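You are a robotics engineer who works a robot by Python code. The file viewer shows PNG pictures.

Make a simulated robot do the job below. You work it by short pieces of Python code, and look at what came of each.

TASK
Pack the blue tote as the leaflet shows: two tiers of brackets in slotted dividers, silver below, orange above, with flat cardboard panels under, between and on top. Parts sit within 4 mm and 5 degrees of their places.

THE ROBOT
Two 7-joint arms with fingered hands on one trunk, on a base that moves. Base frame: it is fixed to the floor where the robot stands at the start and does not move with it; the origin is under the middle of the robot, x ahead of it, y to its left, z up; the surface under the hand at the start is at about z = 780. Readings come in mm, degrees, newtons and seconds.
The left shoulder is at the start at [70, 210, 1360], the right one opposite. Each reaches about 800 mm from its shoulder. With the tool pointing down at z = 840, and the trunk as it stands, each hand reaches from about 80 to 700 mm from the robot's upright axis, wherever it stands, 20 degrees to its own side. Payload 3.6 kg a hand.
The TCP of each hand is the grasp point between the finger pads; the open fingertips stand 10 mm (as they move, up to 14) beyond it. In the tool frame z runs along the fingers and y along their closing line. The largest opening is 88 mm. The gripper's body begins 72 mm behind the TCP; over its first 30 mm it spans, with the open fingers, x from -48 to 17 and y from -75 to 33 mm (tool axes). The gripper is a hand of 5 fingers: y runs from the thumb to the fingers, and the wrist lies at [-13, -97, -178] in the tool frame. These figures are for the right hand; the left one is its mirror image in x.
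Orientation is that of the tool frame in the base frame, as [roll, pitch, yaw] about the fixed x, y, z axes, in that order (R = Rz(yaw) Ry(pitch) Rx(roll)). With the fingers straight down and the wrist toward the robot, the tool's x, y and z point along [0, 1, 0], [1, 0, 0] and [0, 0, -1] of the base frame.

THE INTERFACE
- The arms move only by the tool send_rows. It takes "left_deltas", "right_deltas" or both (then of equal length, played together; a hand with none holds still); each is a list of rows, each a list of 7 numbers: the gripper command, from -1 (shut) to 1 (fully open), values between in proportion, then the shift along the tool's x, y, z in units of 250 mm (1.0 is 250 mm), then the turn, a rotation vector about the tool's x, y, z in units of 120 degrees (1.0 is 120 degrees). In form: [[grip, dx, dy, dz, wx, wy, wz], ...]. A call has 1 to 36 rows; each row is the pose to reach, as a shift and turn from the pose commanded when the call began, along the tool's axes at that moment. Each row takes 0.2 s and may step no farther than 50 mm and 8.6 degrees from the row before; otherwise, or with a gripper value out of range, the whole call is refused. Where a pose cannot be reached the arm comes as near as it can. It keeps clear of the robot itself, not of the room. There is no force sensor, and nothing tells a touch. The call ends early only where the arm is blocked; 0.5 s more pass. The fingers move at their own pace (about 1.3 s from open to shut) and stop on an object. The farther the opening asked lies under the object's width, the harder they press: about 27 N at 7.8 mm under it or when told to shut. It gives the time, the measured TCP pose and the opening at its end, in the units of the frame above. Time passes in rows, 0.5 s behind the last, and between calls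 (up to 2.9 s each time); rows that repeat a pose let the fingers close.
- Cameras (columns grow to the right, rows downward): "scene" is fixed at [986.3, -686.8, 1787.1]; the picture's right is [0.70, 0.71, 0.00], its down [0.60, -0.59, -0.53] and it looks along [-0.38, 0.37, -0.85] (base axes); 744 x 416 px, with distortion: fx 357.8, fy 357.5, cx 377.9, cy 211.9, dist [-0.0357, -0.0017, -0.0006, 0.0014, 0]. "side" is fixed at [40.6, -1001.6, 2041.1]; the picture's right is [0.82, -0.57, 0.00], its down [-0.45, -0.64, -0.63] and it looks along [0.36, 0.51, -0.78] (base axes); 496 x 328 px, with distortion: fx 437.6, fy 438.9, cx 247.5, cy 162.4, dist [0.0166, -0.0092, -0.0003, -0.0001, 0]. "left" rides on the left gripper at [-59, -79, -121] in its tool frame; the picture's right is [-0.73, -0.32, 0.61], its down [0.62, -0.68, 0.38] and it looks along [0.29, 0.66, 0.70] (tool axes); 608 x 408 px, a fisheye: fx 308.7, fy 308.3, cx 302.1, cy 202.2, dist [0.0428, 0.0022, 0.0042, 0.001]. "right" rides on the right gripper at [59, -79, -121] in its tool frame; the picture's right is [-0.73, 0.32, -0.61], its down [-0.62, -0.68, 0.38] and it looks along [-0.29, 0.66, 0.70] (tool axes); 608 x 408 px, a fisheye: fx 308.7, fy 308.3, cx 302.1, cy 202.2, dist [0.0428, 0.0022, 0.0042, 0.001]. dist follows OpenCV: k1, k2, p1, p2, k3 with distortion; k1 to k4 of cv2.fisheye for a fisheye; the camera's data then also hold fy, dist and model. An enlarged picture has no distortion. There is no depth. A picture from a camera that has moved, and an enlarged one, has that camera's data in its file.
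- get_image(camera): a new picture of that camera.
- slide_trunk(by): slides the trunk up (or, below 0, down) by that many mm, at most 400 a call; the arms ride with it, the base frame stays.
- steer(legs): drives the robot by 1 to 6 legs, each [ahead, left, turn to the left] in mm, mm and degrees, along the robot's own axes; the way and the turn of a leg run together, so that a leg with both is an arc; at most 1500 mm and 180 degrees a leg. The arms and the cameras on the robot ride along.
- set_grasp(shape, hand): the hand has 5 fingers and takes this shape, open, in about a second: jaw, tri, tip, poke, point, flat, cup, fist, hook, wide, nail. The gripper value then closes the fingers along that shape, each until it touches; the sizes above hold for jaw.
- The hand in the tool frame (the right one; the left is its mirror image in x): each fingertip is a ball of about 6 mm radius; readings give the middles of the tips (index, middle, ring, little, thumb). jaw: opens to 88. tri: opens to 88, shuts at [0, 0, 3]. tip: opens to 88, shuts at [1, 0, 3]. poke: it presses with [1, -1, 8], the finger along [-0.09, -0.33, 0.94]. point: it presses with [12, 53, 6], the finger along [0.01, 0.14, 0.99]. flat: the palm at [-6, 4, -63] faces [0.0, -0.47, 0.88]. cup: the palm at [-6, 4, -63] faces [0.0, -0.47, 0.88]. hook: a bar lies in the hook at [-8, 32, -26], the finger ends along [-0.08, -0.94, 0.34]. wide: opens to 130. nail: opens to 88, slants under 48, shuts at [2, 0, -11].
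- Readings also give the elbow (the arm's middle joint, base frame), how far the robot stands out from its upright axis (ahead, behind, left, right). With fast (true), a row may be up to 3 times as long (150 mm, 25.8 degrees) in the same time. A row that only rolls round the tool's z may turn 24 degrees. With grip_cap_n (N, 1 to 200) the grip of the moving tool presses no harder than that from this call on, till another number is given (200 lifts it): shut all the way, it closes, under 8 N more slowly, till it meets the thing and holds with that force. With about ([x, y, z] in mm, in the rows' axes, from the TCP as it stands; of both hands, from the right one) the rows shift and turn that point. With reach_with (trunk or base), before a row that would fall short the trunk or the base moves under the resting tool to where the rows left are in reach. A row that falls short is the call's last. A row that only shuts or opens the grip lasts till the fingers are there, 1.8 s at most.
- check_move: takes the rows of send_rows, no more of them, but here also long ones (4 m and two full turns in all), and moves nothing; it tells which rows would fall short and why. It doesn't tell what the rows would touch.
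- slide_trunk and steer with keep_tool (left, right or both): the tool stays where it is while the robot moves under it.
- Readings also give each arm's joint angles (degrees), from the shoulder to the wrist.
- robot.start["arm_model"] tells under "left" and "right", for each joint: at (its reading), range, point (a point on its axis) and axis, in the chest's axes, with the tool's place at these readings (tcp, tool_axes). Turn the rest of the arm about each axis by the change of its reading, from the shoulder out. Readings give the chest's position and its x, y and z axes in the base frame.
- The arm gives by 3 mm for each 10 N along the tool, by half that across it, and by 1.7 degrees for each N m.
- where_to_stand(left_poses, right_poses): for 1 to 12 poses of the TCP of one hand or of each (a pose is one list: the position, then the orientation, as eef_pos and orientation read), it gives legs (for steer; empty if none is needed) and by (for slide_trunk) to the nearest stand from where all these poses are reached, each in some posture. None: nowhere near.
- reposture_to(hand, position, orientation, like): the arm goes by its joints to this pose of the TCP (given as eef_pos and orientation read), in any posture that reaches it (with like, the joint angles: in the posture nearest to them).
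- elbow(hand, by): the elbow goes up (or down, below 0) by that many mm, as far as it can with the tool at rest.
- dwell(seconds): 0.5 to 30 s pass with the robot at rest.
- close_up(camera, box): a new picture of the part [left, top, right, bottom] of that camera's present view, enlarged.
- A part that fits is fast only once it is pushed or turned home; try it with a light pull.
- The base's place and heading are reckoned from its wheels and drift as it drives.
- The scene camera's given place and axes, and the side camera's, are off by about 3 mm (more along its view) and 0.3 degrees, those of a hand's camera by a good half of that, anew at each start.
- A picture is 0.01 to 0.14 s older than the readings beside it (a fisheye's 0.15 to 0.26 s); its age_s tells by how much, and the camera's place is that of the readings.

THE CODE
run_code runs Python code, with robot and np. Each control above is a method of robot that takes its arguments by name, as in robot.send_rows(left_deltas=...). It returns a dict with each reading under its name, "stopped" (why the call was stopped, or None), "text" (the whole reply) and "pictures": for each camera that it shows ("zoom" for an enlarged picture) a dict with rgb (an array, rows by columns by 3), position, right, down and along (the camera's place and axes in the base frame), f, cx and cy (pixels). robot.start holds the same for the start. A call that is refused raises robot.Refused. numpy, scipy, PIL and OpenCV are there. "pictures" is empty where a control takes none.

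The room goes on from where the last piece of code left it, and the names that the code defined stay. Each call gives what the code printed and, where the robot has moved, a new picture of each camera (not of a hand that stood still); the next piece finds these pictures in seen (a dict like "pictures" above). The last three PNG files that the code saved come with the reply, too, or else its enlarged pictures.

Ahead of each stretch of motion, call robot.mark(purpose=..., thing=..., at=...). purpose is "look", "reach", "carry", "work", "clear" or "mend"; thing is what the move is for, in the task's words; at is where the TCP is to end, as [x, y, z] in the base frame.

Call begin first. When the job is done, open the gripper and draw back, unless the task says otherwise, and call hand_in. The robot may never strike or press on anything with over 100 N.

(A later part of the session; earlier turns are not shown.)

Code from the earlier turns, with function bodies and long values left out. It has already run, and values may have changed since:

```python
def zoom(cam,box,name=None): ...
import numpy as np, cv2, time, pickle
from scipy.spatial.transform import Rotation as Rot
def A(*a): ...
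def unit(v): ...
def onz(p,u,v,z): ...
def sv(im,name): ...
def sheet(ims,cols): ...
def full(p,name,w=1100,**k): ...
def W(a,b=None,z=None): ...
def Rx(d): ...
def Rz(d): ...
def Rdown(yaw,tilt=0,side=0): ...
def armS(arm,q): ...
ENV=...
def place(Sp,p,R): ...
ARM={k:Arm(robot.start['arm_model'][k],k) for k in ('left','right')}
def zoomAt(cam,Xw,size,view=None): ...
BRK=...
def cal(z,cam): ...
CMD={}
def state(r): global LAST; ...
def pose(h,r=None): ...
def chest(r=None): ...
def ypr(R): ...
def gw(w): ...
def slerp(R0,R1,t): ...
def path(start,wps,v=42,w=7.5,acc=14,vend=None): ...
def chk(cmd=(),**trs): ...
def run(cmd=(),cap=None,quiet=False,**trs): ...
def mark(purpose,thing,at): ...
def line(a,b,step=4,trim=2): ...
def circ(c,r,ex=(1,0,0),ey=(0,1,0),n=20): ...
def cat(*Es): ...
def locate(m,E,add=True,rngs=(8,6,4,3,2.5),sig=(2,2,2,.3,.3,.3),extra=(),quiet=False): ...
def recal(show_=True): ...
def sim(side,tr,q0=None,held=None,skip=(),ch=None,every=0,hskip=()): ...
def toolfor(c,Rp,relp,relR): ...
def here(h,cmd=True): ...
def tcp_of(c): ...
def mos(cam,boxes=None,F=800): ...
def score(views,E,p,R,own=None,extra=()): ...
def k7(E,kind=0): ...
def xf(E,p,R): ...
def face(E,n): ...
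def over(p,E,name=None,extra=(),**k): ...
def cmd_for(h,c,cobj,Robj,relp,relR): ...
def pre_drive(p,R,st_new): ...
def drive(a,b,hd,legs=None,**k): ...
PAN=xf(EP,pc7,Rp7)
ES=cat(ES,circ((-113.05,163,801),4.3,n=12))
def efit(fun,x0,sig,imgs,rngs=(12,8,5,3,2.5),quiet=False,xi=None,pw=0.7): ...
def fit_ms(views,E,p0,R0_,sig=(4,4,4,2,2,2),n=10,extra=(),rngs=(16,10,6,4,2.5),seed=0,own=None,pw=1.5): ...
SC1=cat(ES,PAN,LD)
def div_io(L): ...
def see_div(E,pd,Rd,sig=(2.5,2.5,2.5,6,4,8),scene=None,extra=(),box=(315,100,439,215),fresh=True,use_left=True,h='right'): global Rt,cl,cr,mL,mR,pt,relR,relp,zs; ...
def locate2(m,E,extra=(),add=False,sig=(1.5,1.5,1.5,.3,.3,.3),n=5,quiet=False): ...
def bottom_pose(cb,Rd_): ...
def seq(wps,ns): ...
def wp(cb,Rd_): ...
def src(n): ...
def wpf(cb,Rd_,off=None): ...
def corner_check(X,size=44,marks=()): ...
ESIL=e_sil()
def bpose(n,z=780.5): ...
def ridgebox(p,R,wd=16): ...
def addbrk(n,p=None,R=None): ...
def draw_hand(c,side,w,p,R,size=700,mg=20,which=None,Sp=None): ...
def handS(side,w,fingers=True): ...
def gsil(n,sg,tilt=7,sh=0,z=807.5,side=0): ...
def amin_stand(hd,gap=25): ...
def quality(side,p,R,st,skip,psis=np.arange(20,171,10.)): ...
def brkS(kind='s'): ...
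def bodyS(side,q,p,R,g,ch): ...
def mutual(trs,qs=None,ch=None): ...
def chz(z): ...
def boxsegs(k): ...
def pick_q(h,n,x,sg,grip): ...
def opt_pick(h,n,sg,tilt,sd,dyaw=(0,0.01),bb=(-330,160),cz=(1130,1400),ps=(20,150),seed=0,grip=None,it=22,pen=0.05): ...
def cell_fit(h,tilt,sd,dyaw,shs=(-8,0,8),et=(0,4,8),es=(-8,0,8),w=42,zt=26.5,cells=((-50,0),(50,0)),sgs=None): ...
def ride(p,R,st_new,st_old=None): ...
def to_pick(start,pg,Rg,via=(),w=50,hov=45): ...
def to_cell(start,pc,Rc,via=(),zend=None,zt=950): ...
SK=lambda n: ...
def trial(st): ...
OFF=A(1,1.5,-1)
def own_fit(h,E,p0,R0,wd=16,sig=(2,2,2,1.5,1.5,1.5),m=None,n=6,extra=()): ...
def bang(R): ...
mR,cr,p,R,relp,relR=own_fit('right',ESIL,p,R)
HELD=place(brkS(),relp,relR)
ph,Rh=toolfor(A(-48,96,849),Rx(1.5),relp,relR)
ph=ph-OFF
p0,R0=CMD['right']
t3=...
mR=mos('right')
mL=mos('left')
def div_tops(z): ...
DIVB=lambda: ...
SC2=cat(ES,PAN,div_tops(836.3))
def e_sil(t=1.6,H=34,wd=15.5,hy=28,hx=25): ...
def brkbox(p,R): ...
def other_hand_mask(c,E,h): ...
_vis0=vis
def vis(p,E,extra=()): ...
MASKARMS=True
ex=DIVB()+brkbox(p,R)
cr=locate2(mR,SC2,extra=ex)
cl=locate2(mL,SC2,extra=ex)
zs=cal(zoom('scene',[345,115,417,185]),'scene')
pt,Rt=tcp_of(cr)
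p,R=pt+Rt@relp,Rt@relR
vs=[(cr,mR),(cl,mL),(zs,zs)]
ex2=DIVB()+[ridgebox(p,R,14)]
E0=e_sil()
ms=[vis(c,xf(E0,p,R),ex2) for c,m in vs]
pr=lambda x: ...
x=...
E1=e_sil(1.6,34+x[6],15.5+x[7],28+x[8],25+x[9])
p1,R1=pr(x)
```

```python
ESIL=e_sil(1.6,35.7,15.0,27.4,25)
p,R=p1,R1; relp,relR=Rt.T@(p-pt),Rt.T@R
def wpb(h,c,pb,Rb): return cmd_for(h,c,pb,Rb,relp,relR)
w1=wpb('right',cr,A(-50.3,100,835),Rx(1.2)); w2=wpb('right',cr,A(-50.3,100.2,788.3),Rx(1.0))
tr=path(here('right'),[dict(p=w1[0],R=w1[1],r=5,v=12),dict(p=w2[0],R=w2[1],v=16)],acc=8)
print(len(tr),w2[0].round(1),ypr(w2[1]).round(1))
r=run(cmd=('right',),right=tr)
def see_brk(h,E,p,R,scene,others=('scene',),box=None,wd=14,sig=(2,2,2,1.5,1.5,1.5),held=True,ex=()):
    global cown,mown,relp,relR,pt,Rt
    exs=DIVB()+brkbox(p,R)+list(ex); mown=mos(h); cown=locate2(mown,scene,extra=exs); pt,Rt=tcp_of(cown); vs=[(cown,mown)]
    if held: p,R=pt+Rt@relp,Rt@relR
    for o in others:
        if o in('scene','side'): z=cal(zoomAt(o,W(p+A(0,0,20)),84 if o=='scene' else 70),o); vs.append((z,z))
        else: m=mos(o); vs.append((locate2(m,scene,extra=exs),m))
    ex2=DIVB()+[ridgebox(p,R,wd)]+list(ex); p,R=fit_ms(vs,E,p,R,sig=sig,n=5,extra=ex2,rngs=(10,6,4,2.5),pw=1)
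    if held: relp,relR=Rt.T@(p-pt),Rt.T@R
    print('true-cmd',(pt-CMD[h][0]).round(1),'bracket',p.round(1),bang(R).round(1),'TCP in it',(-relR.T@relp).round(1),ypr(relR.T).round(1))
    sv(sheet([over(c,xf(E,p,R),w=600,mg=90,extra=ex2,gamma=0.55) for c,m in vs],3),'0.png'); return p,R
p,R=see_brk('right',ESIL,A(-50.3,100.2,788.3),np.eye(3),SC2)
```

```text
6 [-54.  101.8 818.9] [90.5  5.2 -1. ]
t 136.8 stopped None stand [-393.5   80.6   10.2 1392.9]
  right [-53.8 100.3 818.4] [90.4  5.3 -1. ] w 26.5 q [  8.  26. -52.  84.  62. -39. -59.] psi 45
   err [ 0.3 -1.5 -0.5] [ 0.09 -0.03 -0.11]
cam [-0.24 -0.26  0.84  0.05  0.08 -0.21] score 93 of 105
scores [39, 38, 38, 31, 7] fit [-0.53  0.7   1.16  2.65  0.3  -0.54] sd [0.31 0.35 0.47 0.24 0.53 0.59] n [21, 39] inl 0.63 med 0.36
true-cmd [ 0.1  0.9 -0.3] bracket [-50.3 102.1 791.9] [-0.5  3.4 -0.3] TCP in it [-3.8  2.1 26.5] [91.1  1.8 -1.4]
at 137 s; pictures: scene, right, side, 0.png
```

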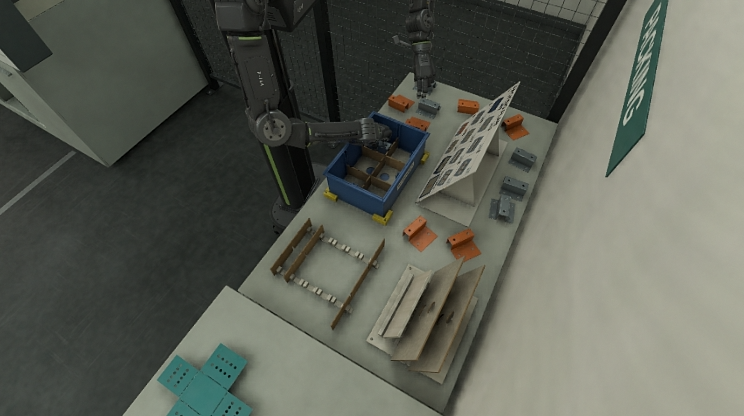

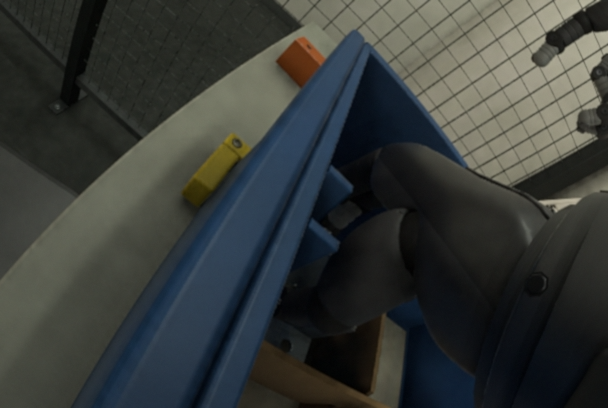

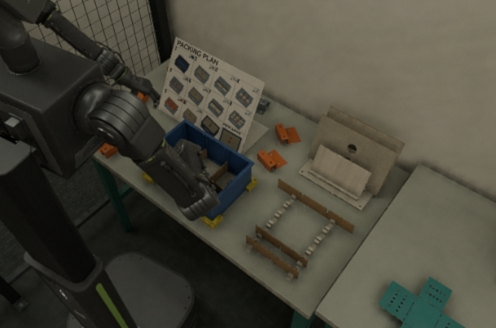

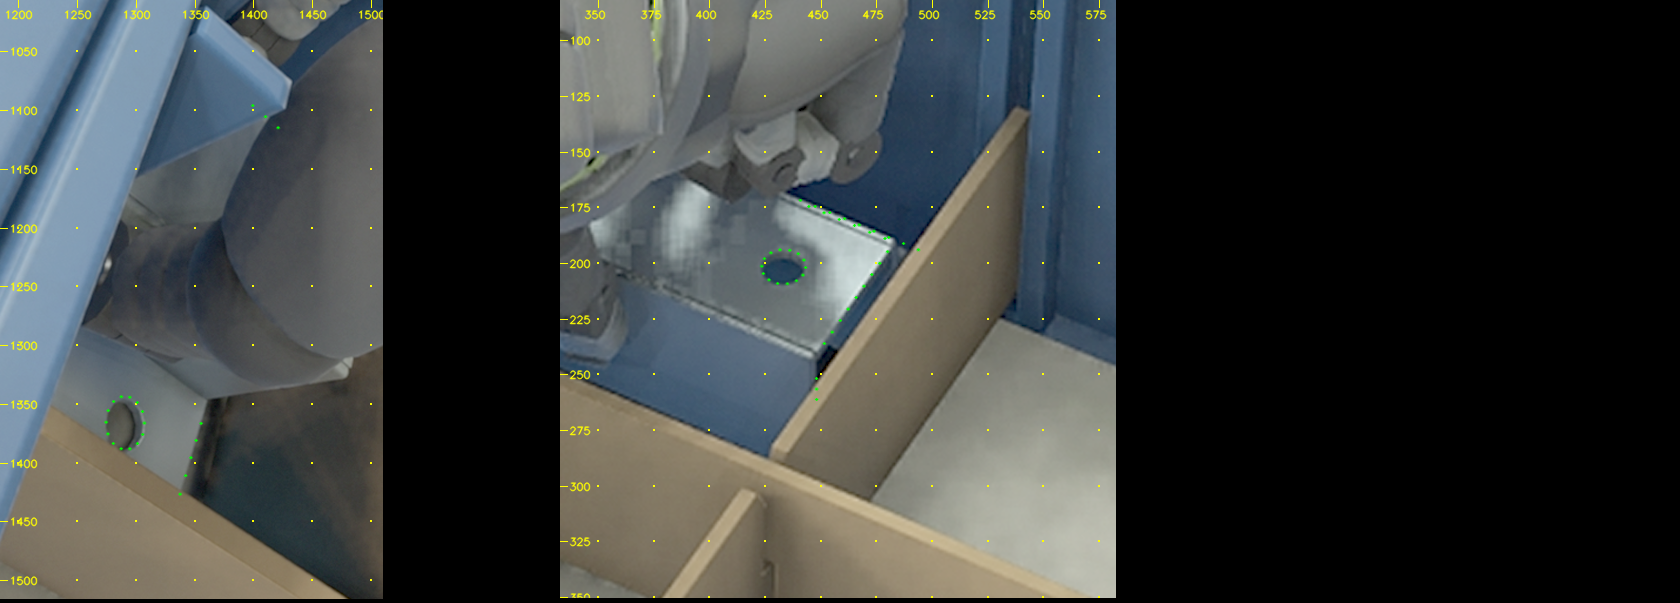

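```python
zs=cal(zoomAt('scene',W(p+A(0,0,20)),84),'scene'); full(zs,'0.png',w=1300,gamma=0.55)
print('scene ray at ridge height',onz(zs,433,203,788.3+35.7).round(1),'per mm z',(onz(zs,433,203,825)-onz(zs,433,203,824)).round(2))
print('own ray at flange',onz(cown,1292,1367,789.9).round(1),(onz(cown,1292,1367,791)-onz(cown,1292,1367,790)).round(2))
full(mown,'1.png',w=1000,gamma=0.5); sv(over(cown,SC2,w=1000,mg=10,extra=DIVB(),gamma=0.5),'2.png')
```

```text
scene ray at ridge height [-26.1 101.7 824. ] per mm z [ 0.42 -0.81  1.  ]
own ray at flange [-23.8  75.2 789.9] [-0.66 -0.45  1.  ]
at 137 s; pictures: 0.png, 1.png, 2.png
```

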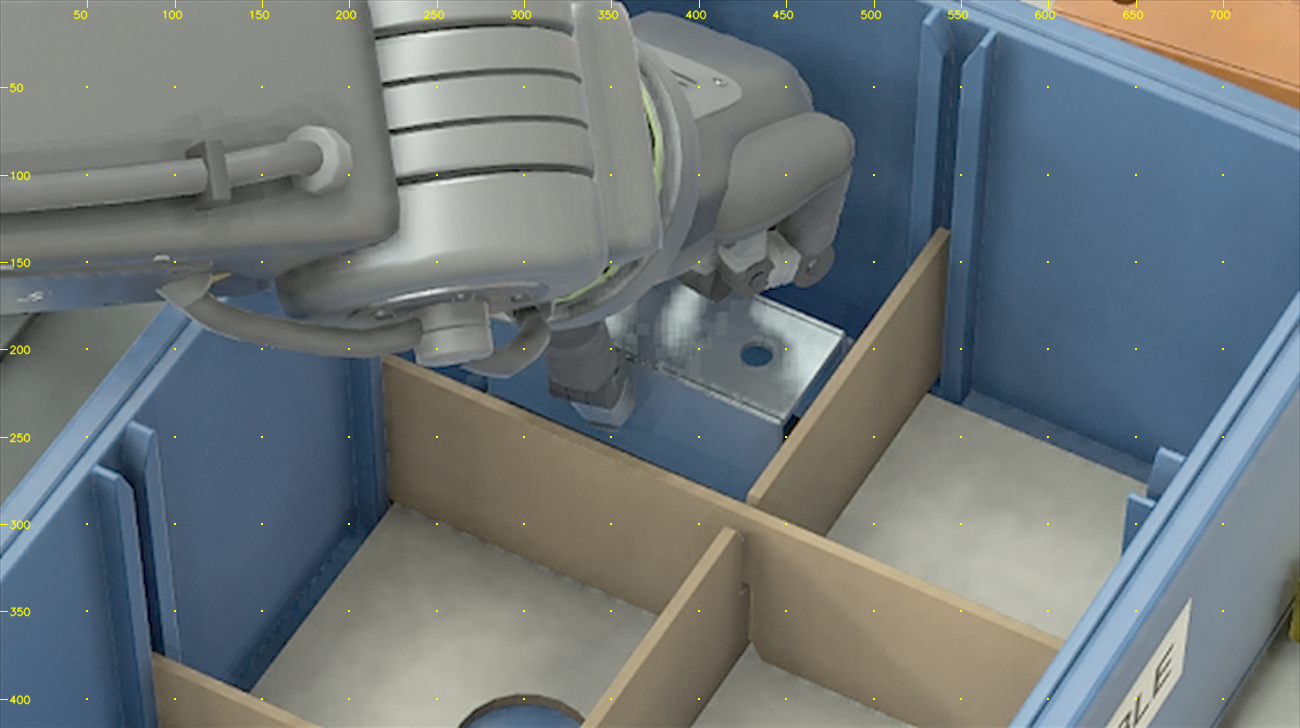

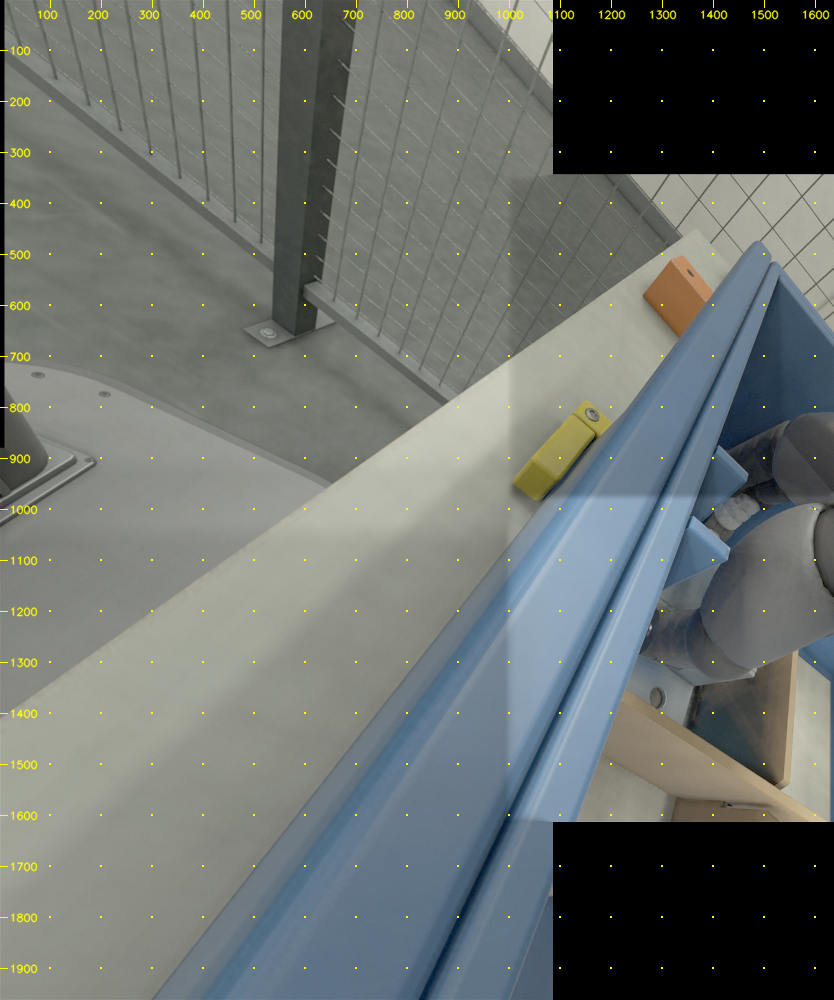

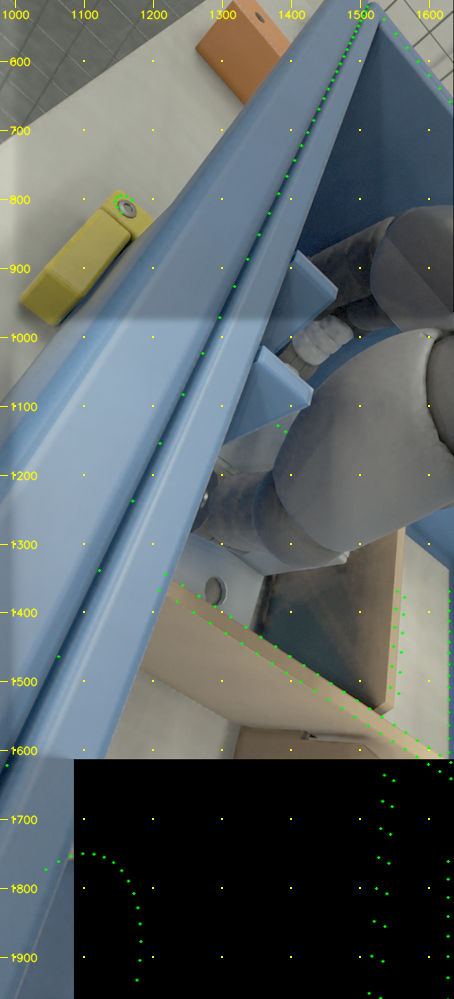

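```python
p0,R0=CMD['right']; p1_=p0+A(0,-0.7,-2.2)
r=run(cmd=('right',),right=[(p1_,R0,-1),(p1_,R0,gw(40))],quiet=True)
ST2=(-300,-10,0,1393)
pp,Rp=pre_drive(A(0,-275,1000),Rdown(50,5),ST2); print(pp,ypr(Rp))
tr=path(here('right',True),[dict(p=p1_+A(0,0,35),v=16,r=10),dict(p=p1_+A(0,-12,140),r=50),dict(p=pp,R=Rp)])
sim('right',tr,skip=('floor',)); mutual({'left':[here('left')],'right':tr})
mark('clear','silver bracket',pp)
r=run(cmd=('right',),right=tr)
PLACED={}
def see_placed(E,p,R,scene,cams,wd=14,ex=(),sig=(3,3,0.3,0.3,0.3,3),name='0.png'):
    vs=[]; exs=DIVB()+brkbox(p,R)+list(ex)
    for o in cams:
        if o in('scene','side'): z=cal(zoomAt(o,W(p+A(0,0,20)),84 if o=='scene' else 70),o); vs.append((z,z))
        else: m=mos(o); vs.append((locate2(m,scene,extra=exs),m))
    ex2=DIVB()+[ridgebox(p,R,wd)]+list(ex); p,R=fit_ms(vs,E,p,R,sig=sig,n=6,extra=ex2,rngs=(12,8,6,4,2.5),pw=1)
    print('placed',p.round(1),bang(R).round(1)); sv(sheet([over(c,xf(E,p,R),w=600,mg=90,extra=ex2,gamma=0.55) for c,m in vs],3),name); return p,R
p,R=see_placed(ESIL,A(-50.3,100.4,788.3),np.eye(3),SC2,('right','left','scene'))
```

```text
[ -51.51 -127.33 1000.  ] [60.16  5.    0.  ]
right 12 rows arm (57.1, 'rib4')@0 self (141.2, 'chest')@0 hand (1.4, 'toteL')@0 held - short 0.0 psi [45, 45, 48, 62, 85, 108] end [-42.  83.  -8. 128.  57. -15.  -8.]
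arms apart 103 @3 [124, 115, 107, 102, 104, 122, 153, 188, 226, 260, 283, 294]
t 141.7 stopped None stand [-393.5   80.6   10.2 1393.1]
  right [ -51.6 -127.7  999.9] [60.2  4.8  0.3] w 39.8 q [-44.  82.  -5. 128.  59. -16. -10.] psi 113
   err [-0.1 -0.4 -0.1] [-0.02  0.36  0.1 ]
cam [ 1.4  -1.54  1.67  0.09 -0.26 -0.28] score 331 of 556
cam [-0.22  0.45  0.51 -0.12 -0.15 -0.11] score 502 of 818
scores [159, 159, 157, 156, 155, 139] fit [ 0.18  2.76  0.37  1.69 -0.04 -0.49] sd [0.08 0.06 0.07 0.11 0.13 0.12] n [58, 94, 97] inl 0.76 med 0.60
placed [-50.1 103.2 788.7] [-0.5  1.7  0. ]
at 142 s; pictures: scene, right, side, 0.png
```

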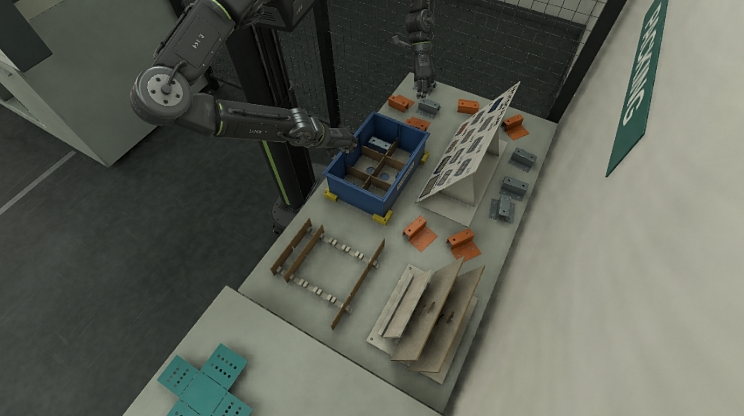

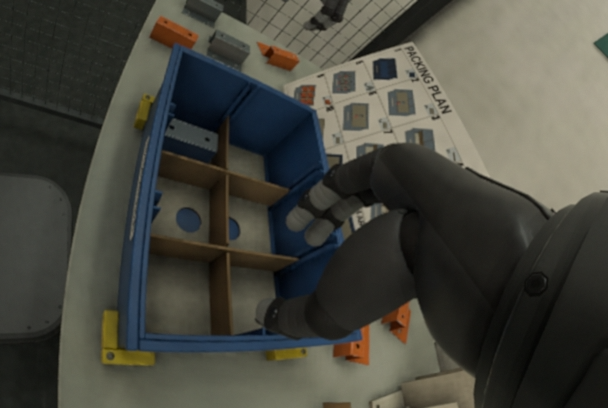

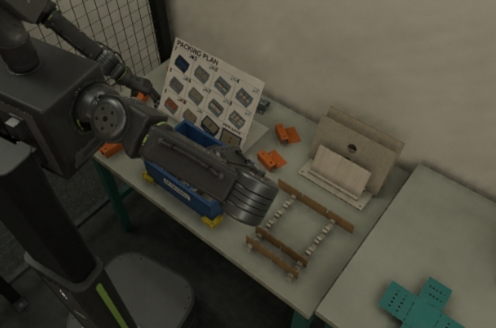

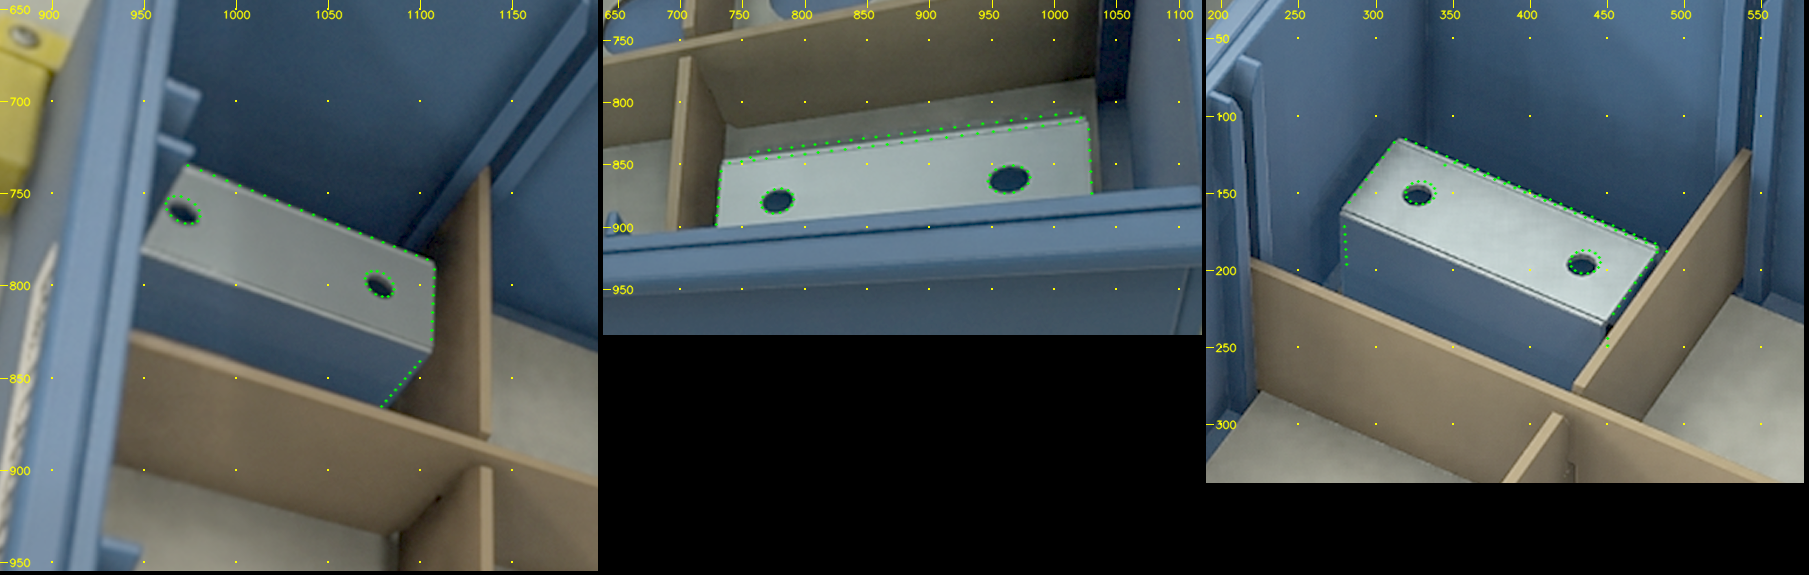

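```python
def e_top(hw=15.0,H=35.7):
    o=[]
    for s in (-1,1): o+=[line((s*40,-hw+2,H),(s*40,hw-2,H),step=2.5),circ((s*25,0,H),3.9,n=24),face(line((-40,s*(hw-0.4),H-0.3),(40,s*(hw-0.4),H-0.3),step=4),(0,-s,0))]
    return cat(*o)
def views_of(cams,scene,X,exs):
    vs=[]
    for o in cams:
        if o in('scene','side'): z=cal(zoomAt(o,W(X),84 if o=='scene' else 70),o); vs.append((z,z))
        else: m=mos(o); vs.append((locate2(m,scene,extra=exs),m))
    return vs
def flat_fit(vs,E,p,an,ex=(),sig=(3,3,1,2),quiet=False,n=6):
    g=np.random.default_rng(0); res=[]; sig=np.array(sig,float); pr=lambda x:(p+x[:3],Rz(an+x[3]))
    for k in range(n):
        xi=g.normal(size=4)*sig*(k>0); ms=[vis(c,xf(E,*pr(xi)),ex) for c,m in vs]
        x=efit(lambda x:[(c,xf(E[kk],*pr(x))) for (c,m),kk in zip(vs,ms)],np.zeros(4),sig,[m for c,m in vs],(12,8,5,3,2.5),True,xi,1.5)
        res.append((score(vs,E,*pr(x),None,ex)-0.5*((x/sig)**2).sum(),x))
    res.sort(key=lambda t:-t[0]); x=res[0][1]
    if not quiet: print('flat',(p+x[:3]).round(1),'%.1f'%(an+x[3]),[int(t[0]) for t in res])
    return pr(x)
ETOP=e_top()
vs=views_of(('right','left','scene'),SC2,A(-50,100,810),DIVB()+brkbox(p,R))
p,R=flat_fit(vs,ETOP,A(-50.3,101,788.3),0,DIVB())
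for v in vs: flat_fit([v],ETOP,A(-50.3,101,788.3),0,DIVB(),sig=(3,3,0.01,2))
sv(sheet([over(c,xf(ETOP,p,R),w=600,mg=30,extra=DIVB(),gamma=0.55) for c,m in vs],3),'0.png')
sv(sheet([over(c,div_tops(836.3),w=900,mg=30,extra=DIVB(),gamma=0.55) for c,m in vs[:2]],2),'1.png')
```

```text
cam [ 1.31 -1.75  1.53  0.06 -0.23 -0.33] score 339 of 554
cam [-0.34  0.46  0.53 -0.13 -0.12 -0.12] score 501 of 817
flat [-50.2 102.1 788.6] -0.7 [151, 151, 150, 149, 148, 87]
flat [-49.5 102.7 788.3] -1.4 [41, 41, 41, 41, 41, 20]
flat [-50.2 102.  788.3] -0.4 [69, 69, 69, 69, 69, 26]
flat [-50.6 101.2 788.3] -0.7 [73, 73, 73, 73, 73, 39]
at 142 s; pictures: 0.png, 1.png
```

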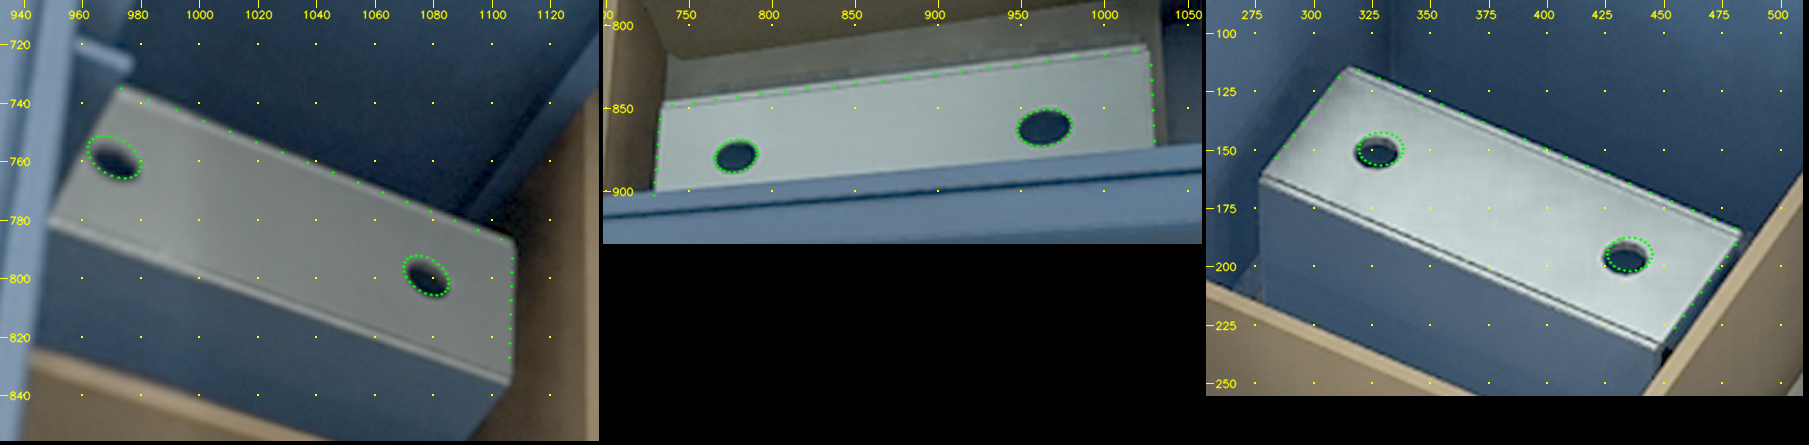

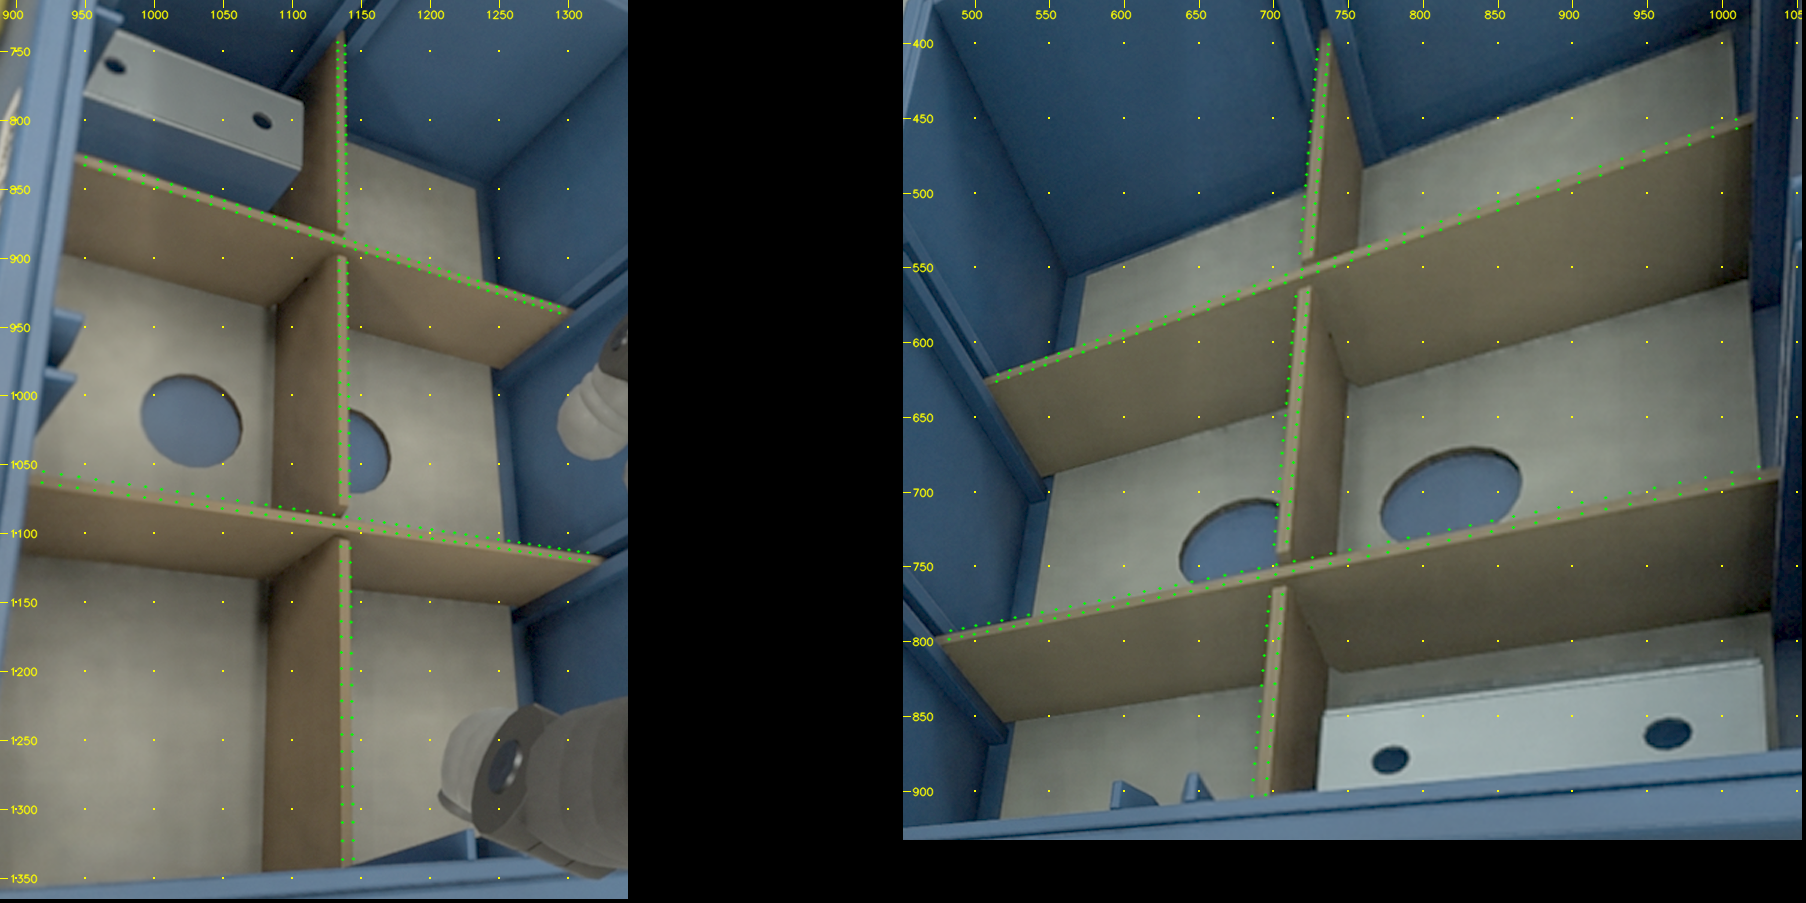

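```python
PLACED['sA']=(p,R); addbrk('sA',p,R)
def div_tops(z,aL=-0.9,bS=(-50.6,50.6)):
    o=[]
    for s in (-1.5,1.5):
        for b in bS: o.append(line((-93,b+s,z),(93,b+s,z)))
        for b0,b1 in ((-143,-57),(-44,44),(57,143)): o.append(line((aL+s,b0,z),(aL+s,b1,z)))
    return cat(*o)
SC2=cat(ES,PAN,div_tops(836.3))
print(ride(*CMD['left'],ST2)[0],ride(*CMD['right'],ST2)[0])
mark('reach','silver bracket',gsil('sB',-1)[0])
r=drive(*ST2[:3])
mL=mos('left'); mR=mos('right'); cl=cal(mL,'left'); cr=cal(mR,'right')
sv(sheet([over(c,SC2,w=900,mg=30,extra=DIVB()) for c in (cl,cr)],2),'0.png')
```

```text
[134.95  73.77 989.44] [  -0.  -275.   999.9]
sync left [136.3  75.1 989.5] [-59.79   0.17   0.06] read-cmd [-1.5 -0.7 -0.5]
sync right [   1.2 -273.4 1000.4] [50.28  4.81  0.17] read-cmd [-0.9 -0.4  1.5]
[[85.0, -99.0, -10.0]] None [-300.2  -13.     0.2 1393. ]
at 144 s; pictures: scene, right, left, side, 0.png
```

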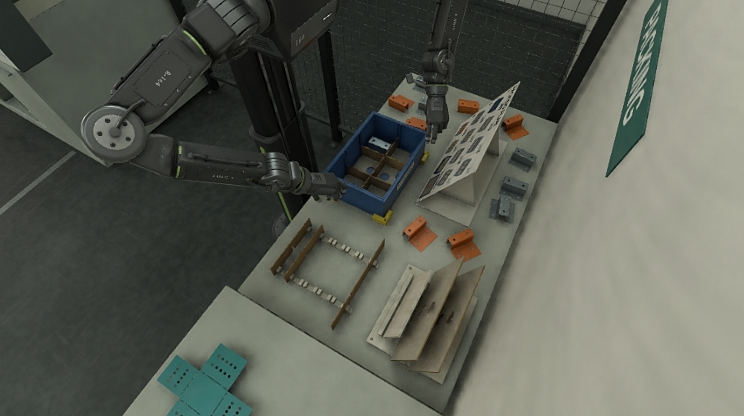

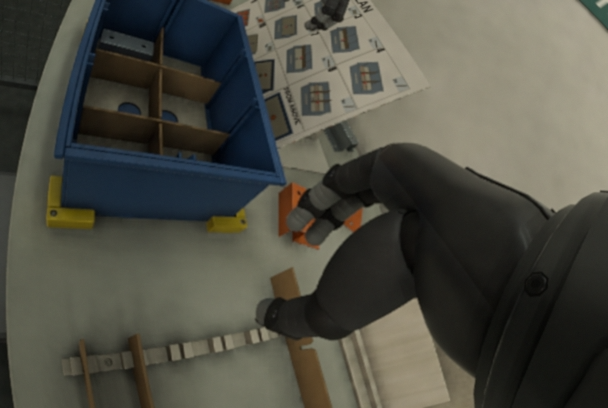

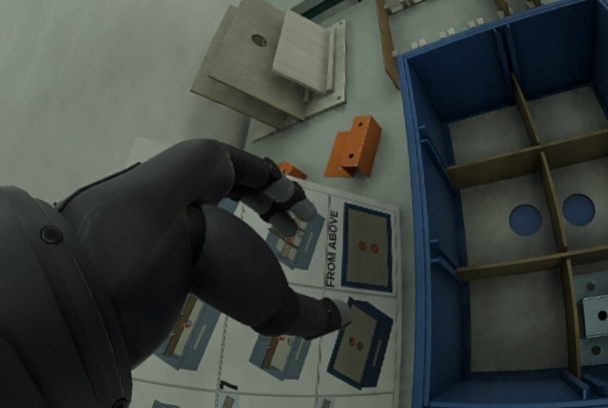

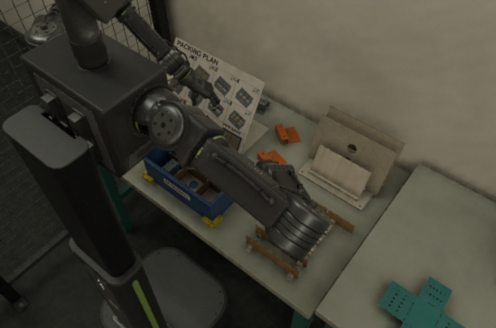

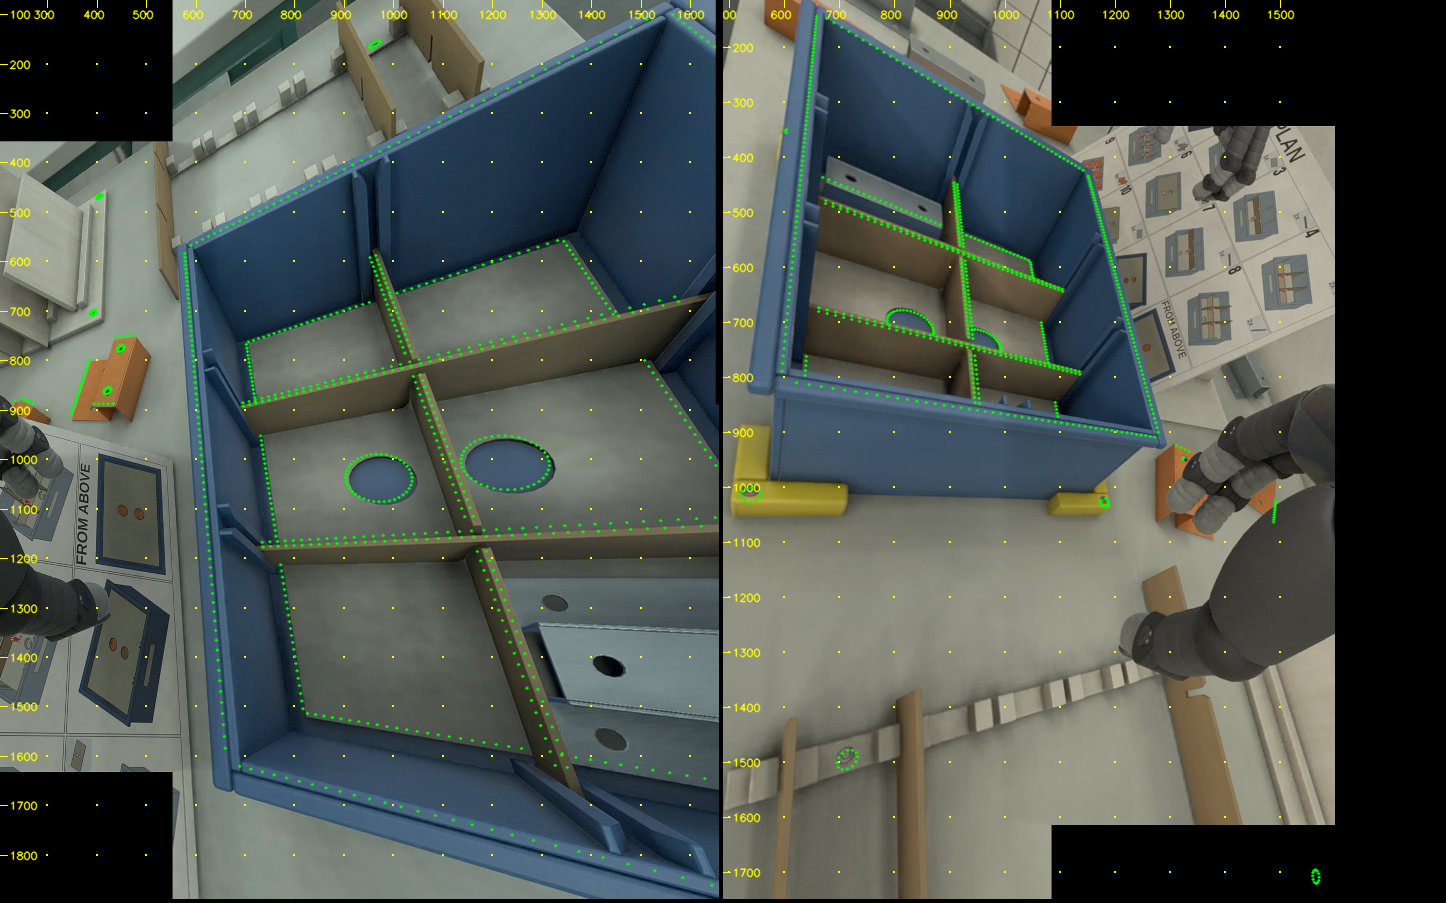

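```python
exs=DIVB()+brkbox(*PLACED['sA'])
cl=locate2(mL,SC2,extra=exs,sig=(3,3,1.5,.3,.3,.3),n=6,add=True); cr=locate2(mR,SC2,extra=exs,sig=(3,3,1.5,.3,.3,.3),n=6,add=True)
recal()
for h,c in (('left',cl),('right',cr)): print(h,'true-cmd',(tcp_of(c)[0]-CMD[h][0]).round(1),Rot.from_matrix(tcp_of(c)[1]@CMD[h][1].T).as_rotvec(degrees=True).round(2))
print(flat_fit([(cl,mL),(cr,mR)],ESIL,*[PLACED['sA'][0],0],DIVB()+[ridgebox(*PLACED['sA'],14)])[0])
pB,RB=gsil('sB',-1,6,sh=-5,z=809)
t2=path(here('left',True),[dict(p=A(40,300,965),R=slerp(CMD['left'][1],RB,0.8),r=70),dict(p=pB+A(0,-4,70),R=RB,g=gw(50),r=35),dict(p=pB+A(0,0,30),r=8),dict(p=pB,v=14)])
qL1=sim('left',t2,skip=SK('sB'),every=2); chk(cmd=('left',),left=t2);
```

```text
cam [-1.45 -1.69  2.83 -0.16  0.14 -0.13] score 582 of 735
cam [ 2.31  2.85  2.09  0.23 -0.17 -0.08] score 434 of 604
L [ 1.8   0.51 -0.06 -0.3  -0.02 -0.17] R [-1.62 -0.18  0.31  0.24  0.08  0.12] dz 0.38 stand [  16.27  425.05 -136.75] sd [0.6 0.5 0.9] [0.6 0.5 0.9] 1.0
    right 2 [ 1.01  0.03 -1.11  0.22  0.02 -0.26]
    right 2 [-0.98 -0.12  0.1   0.    0.63  0.32]
    left 3 [-0.08  0.03 -0.46  0.05 -0.18  0.01]
    right 3 [ 0.89 -0.23 -0.6  -0.11  0.09 -0.03]
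left true-cmd [-0.2 -0.1 -0.7] [ 0.07  0.17 -0.04]
right true-cmd [-0.4  0.6 -1.1] [0.09 0.06 0.09]
flat [-50.3 102.1 790.1] 0.0 [132, 129, 129, 85, 84, 66]
[-50.28 102.06 790.11]
left 14 rows arm (62.1, 'fence')@11 self (193.7, 'chest')@0 hand (38.1, 'oCf')@13 held - short 0.0 psi [122, 129, 118, 121, 130, 139, 139] end [  36.   53. -101.   43.  163.  -59. -147.]
    0 [133.  85. 988.] ((184.6, 'fence'), (193.7, 'chest'), (77.7, 'toteF'), (999, '')) [  90.   38. -136.  108.   28.  -14.   56.]
    2 [108. 144. 982.] ((148.7, 'fence'), (206.7, 'chest'), (71.1, 'toteL'), (999, '')) [  94.   46. -145.  110.   24.   -3.   50.]
    4 [ 76. 218. 974.] ((93.4, 'fence'), (235.0, 'chest'), (69.1, 'toteL'), (999, '')) [  78.   67. -125.  107.  123.  -19.  -73.]
    6 [ 45. 291. 958.] ((72.6, 'fence'), (244.2, 'chest'), (107.2, 'toteL'), (999, '')) [  67.   75. -115.   99.  138.  -34. -103.]
    8 [ 21. 353. 914.] ((75.0, 'fence'), (242.1, 'chest'), (103.3, 'oC'), (999, '')) [  56.   73. -111.   83.  152.  -44. -127.]
    10 [  9. 392. 854.] ((63.2, 'fence'), (229.4, 'chest'), (66.5, 'oD'), (999, '')) [  45.   64. -108.   61.  162.  -53. -143.]
    12 [  9. 393. 819.] ((62.4, 'fence'), (216.0, 'chest'), (44.6, 'oCf'), (999, '')) [  38.   56. -103.   48.  164.  -57. -146.]
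check(14 rows): every row is in reach
at 144 s; pictures: scene, side
```

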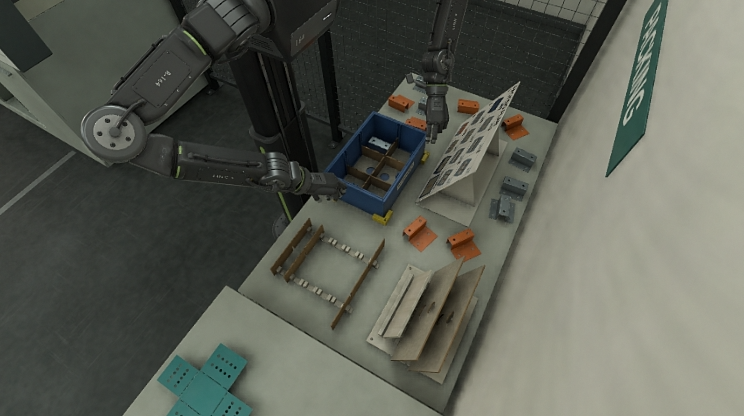

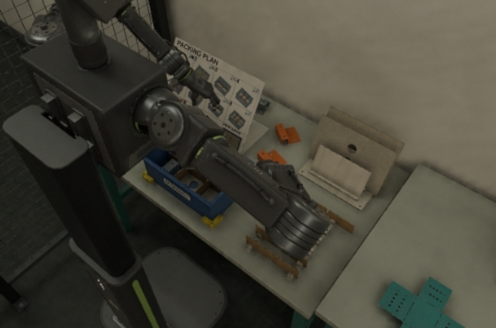

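```python
mark('reach','silver bracket',pB)
r=run(cmd=('left',),left=t2)
mL,cl,p,R,relp,relR=own_fit('left',ESIL,*bpose('sB'),wd=15)
print(p.round(1),bang(R).round(1),'TCP in bracket',(-relR.T@relp).round(1),ypr(relR.T).round(1))
sv(over(cl,xf(ESIL,p,R),w=700,mg=60,extra=[ridgebox(p,R,14)]),'0.png')
```

```text
t 148.6 stopped None stand [-297.6  -16.3    0.3 1393.2]
  left [  8.2 394.6 808.3] [-88.9   6.1  -0.2] w 49.6 q [  14.   49.  -46.   43.  120.  -69. -135.] psi 99
   err [-0.8  1.3 -0.7] [-0.1   0.2   0.23]
scores [87, 85, 85, 76, 67, 46] fit [ 1.71 -1.83 -2.84  0.3  -0.98 -0.19] sd [0.06 0.08 0.13 0.21 0.1  0.08] n [112] inl 0.82 med 0.27
[ 15.7 391.6 777.7] [0.6 0.3 1. ] TCP in bracket [-6.2  2.  31.4] [-89.7   6.3  -1. ]
at 149 s; pictures: scene, left, side, 0.png
```

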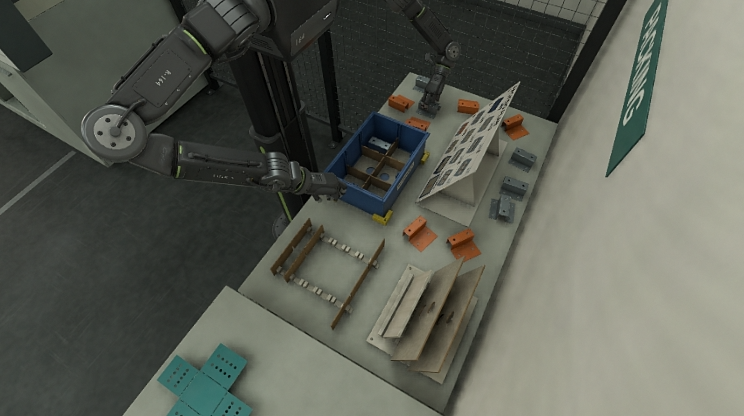

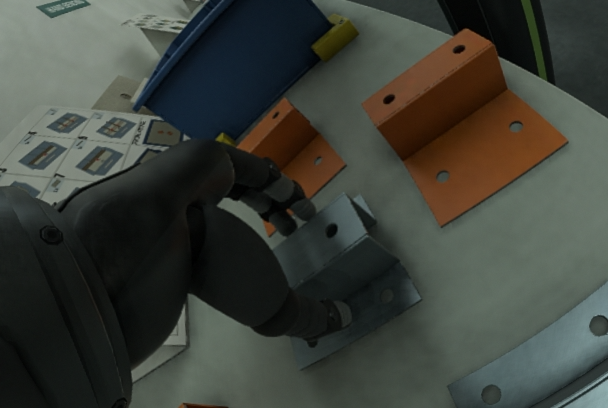

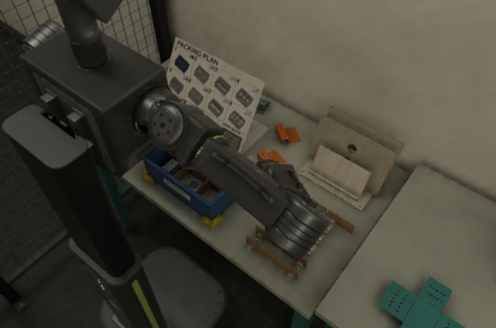

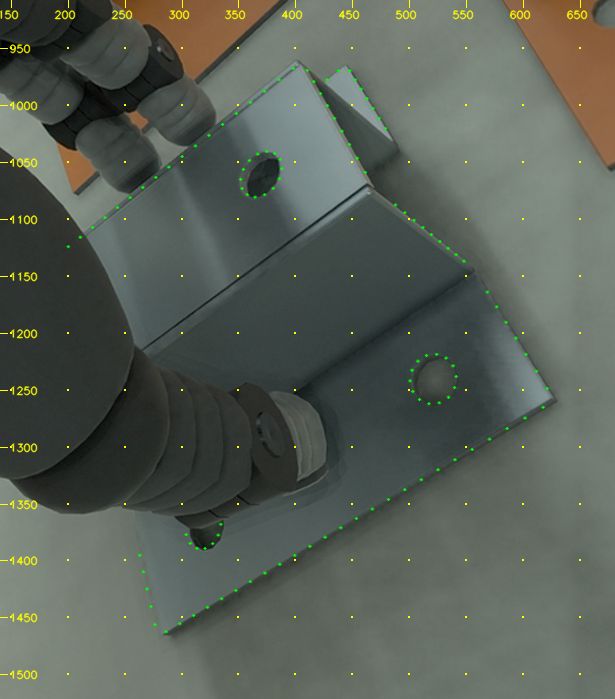

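```python
def e_sil2(L=40,Wf=40,H=35,wd=15,hy=27.5,hx=25,t=1.6,r=4):
    o=[]; ln=lambda a,b,n:np.c_[np.linspace(a,b,n+2)[1:-1],np.tile(unit(A(*b)-A(*a)),(n,1))]
    for s in (-1,1):
        o+=[ln((s*L,-wd+1,H),(s*L,wd-1,H),10), circ((s*hx,0,H),r,n=16),ln((-L,s*Wf,t),(L,s*Wf,t),24)]
        for e in (-1,1):
            o+=[ln((e*L,s*(wd+2),t),(e*L,s*Wf,t),8), circ((e*hx,s*hy,t),r,n=16), face(ln((e*L,s*wd,3),(e*L,s*wd,H-3),10),(0,s,0))]
        o+=[face(ln((-L,s*(wd-0.3),H-0.3),(L,s*(wd-0.3),H-0.3),24),(0,-s,0))]
    return cat(*o)
def dimfit(vs,p,an,ex,x0=(40,40,35,15,27.5,25,4)):
    pr=lambda x:(p+A(x[0],x[1],0),Rz(an+x[2])); mk=lambda x:e_sil2(*(A(*x0[:6])+x[3:9]),1.6,x0[6]+x[9]); ms=[vis(c,xf(mk(np.zeros(10)),*pr(np.zeros(10))),ex) for c,m in vs]
    x=efit(lambda x:[(c,xf(mk(x)[k],*pr(x))) for (c,m),k in zip(vs,ms)],np.zeros(10),(2,2,1.5,1,1,1.5,1,1,1,0.5),[m for c,m in vs],(10,8,6,4,3,2.5)); print((A(*x0)+x[3:]).round(2),pr(x)[0].round(1)); return xf(mk(x),*pr(x))
for n in ('sE','sF','sD'):
    p_,R_=bpose(n); z=cal(zoomAt('scene',W(p_+A(0,0,15)),62),'scene'); Eo=dimfit([(z,z)],p_,BRK[n][2],[ridgebox(p_,R_,14)])
p_,R_=bpose('sB'); Eo2=dimfit([(cl,mL)],A(14.4,393.5,780.5),0.6,[ridgebox(p_,R_,14)])
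sv(sheet([over(z,Eo,w=700,mg=30,extra=[ridgebox(*bpose('sD'),14)]),over(cl,Eo2,w=700,mg=30,extra=[ridgebox(p_,R_,14)])],2),'0.png')
```

```text
fit [-0.01 -1.78  0.85 -0.14 -1.16  1.91  1.24 -0.52 -0.09 -0.16] sd [0.04 0.52 0.09 0.05 0.52 0.6  0.13 0.53 0.07 0.05] n [167] inl 0.91 med 0.29
[39.86 38.84 36.91 16.24 26.98 24.91  3.84] [437.2 171.8 780.5]
fit [-0.02 -1.48 -0.28 -0.19  0.22  0.66  0.36  0.67 -0.06 -0.18] sd [0.07 0.74 0.1  0.06 0.74 0.73 0.14 0.74 0.07 0.05] n [172] inl 0.90 med 0.17
[39.81 40.22 35.66 15.36 28.17 24.94  3.82] [427.4 313.7 780.5]
fit [-0.18 -0.73 -0.85 -0.01  0.37  0.64 -0.15  0.46 -0.07 -0.11] sd [0.03 0.05 0.05 0.06 0.05 0.11 0.06 0.06 0.05 0.03] n [228] inl 0.94 med 0.21
[39.99 40.37 35.64 14.85 27.96 24.93  3.89] [432.   68.2 780.5]
fit [-0.51 -0.73 -0.33 -0.72 -0.21 -0.83  0.56  0.53 -0.59 -0.28] sd [0.06 0.2  0.07 0.07 0.2  0.23 0.12 0.2  0.07 0.04] n [124] inl 0.90 med 0.28
[39.28 39.79 34.17 15.56 28.03 24.41  3.72] [ 13.9 392.8 780.5]
at 149 s; pictures: 0.png
```

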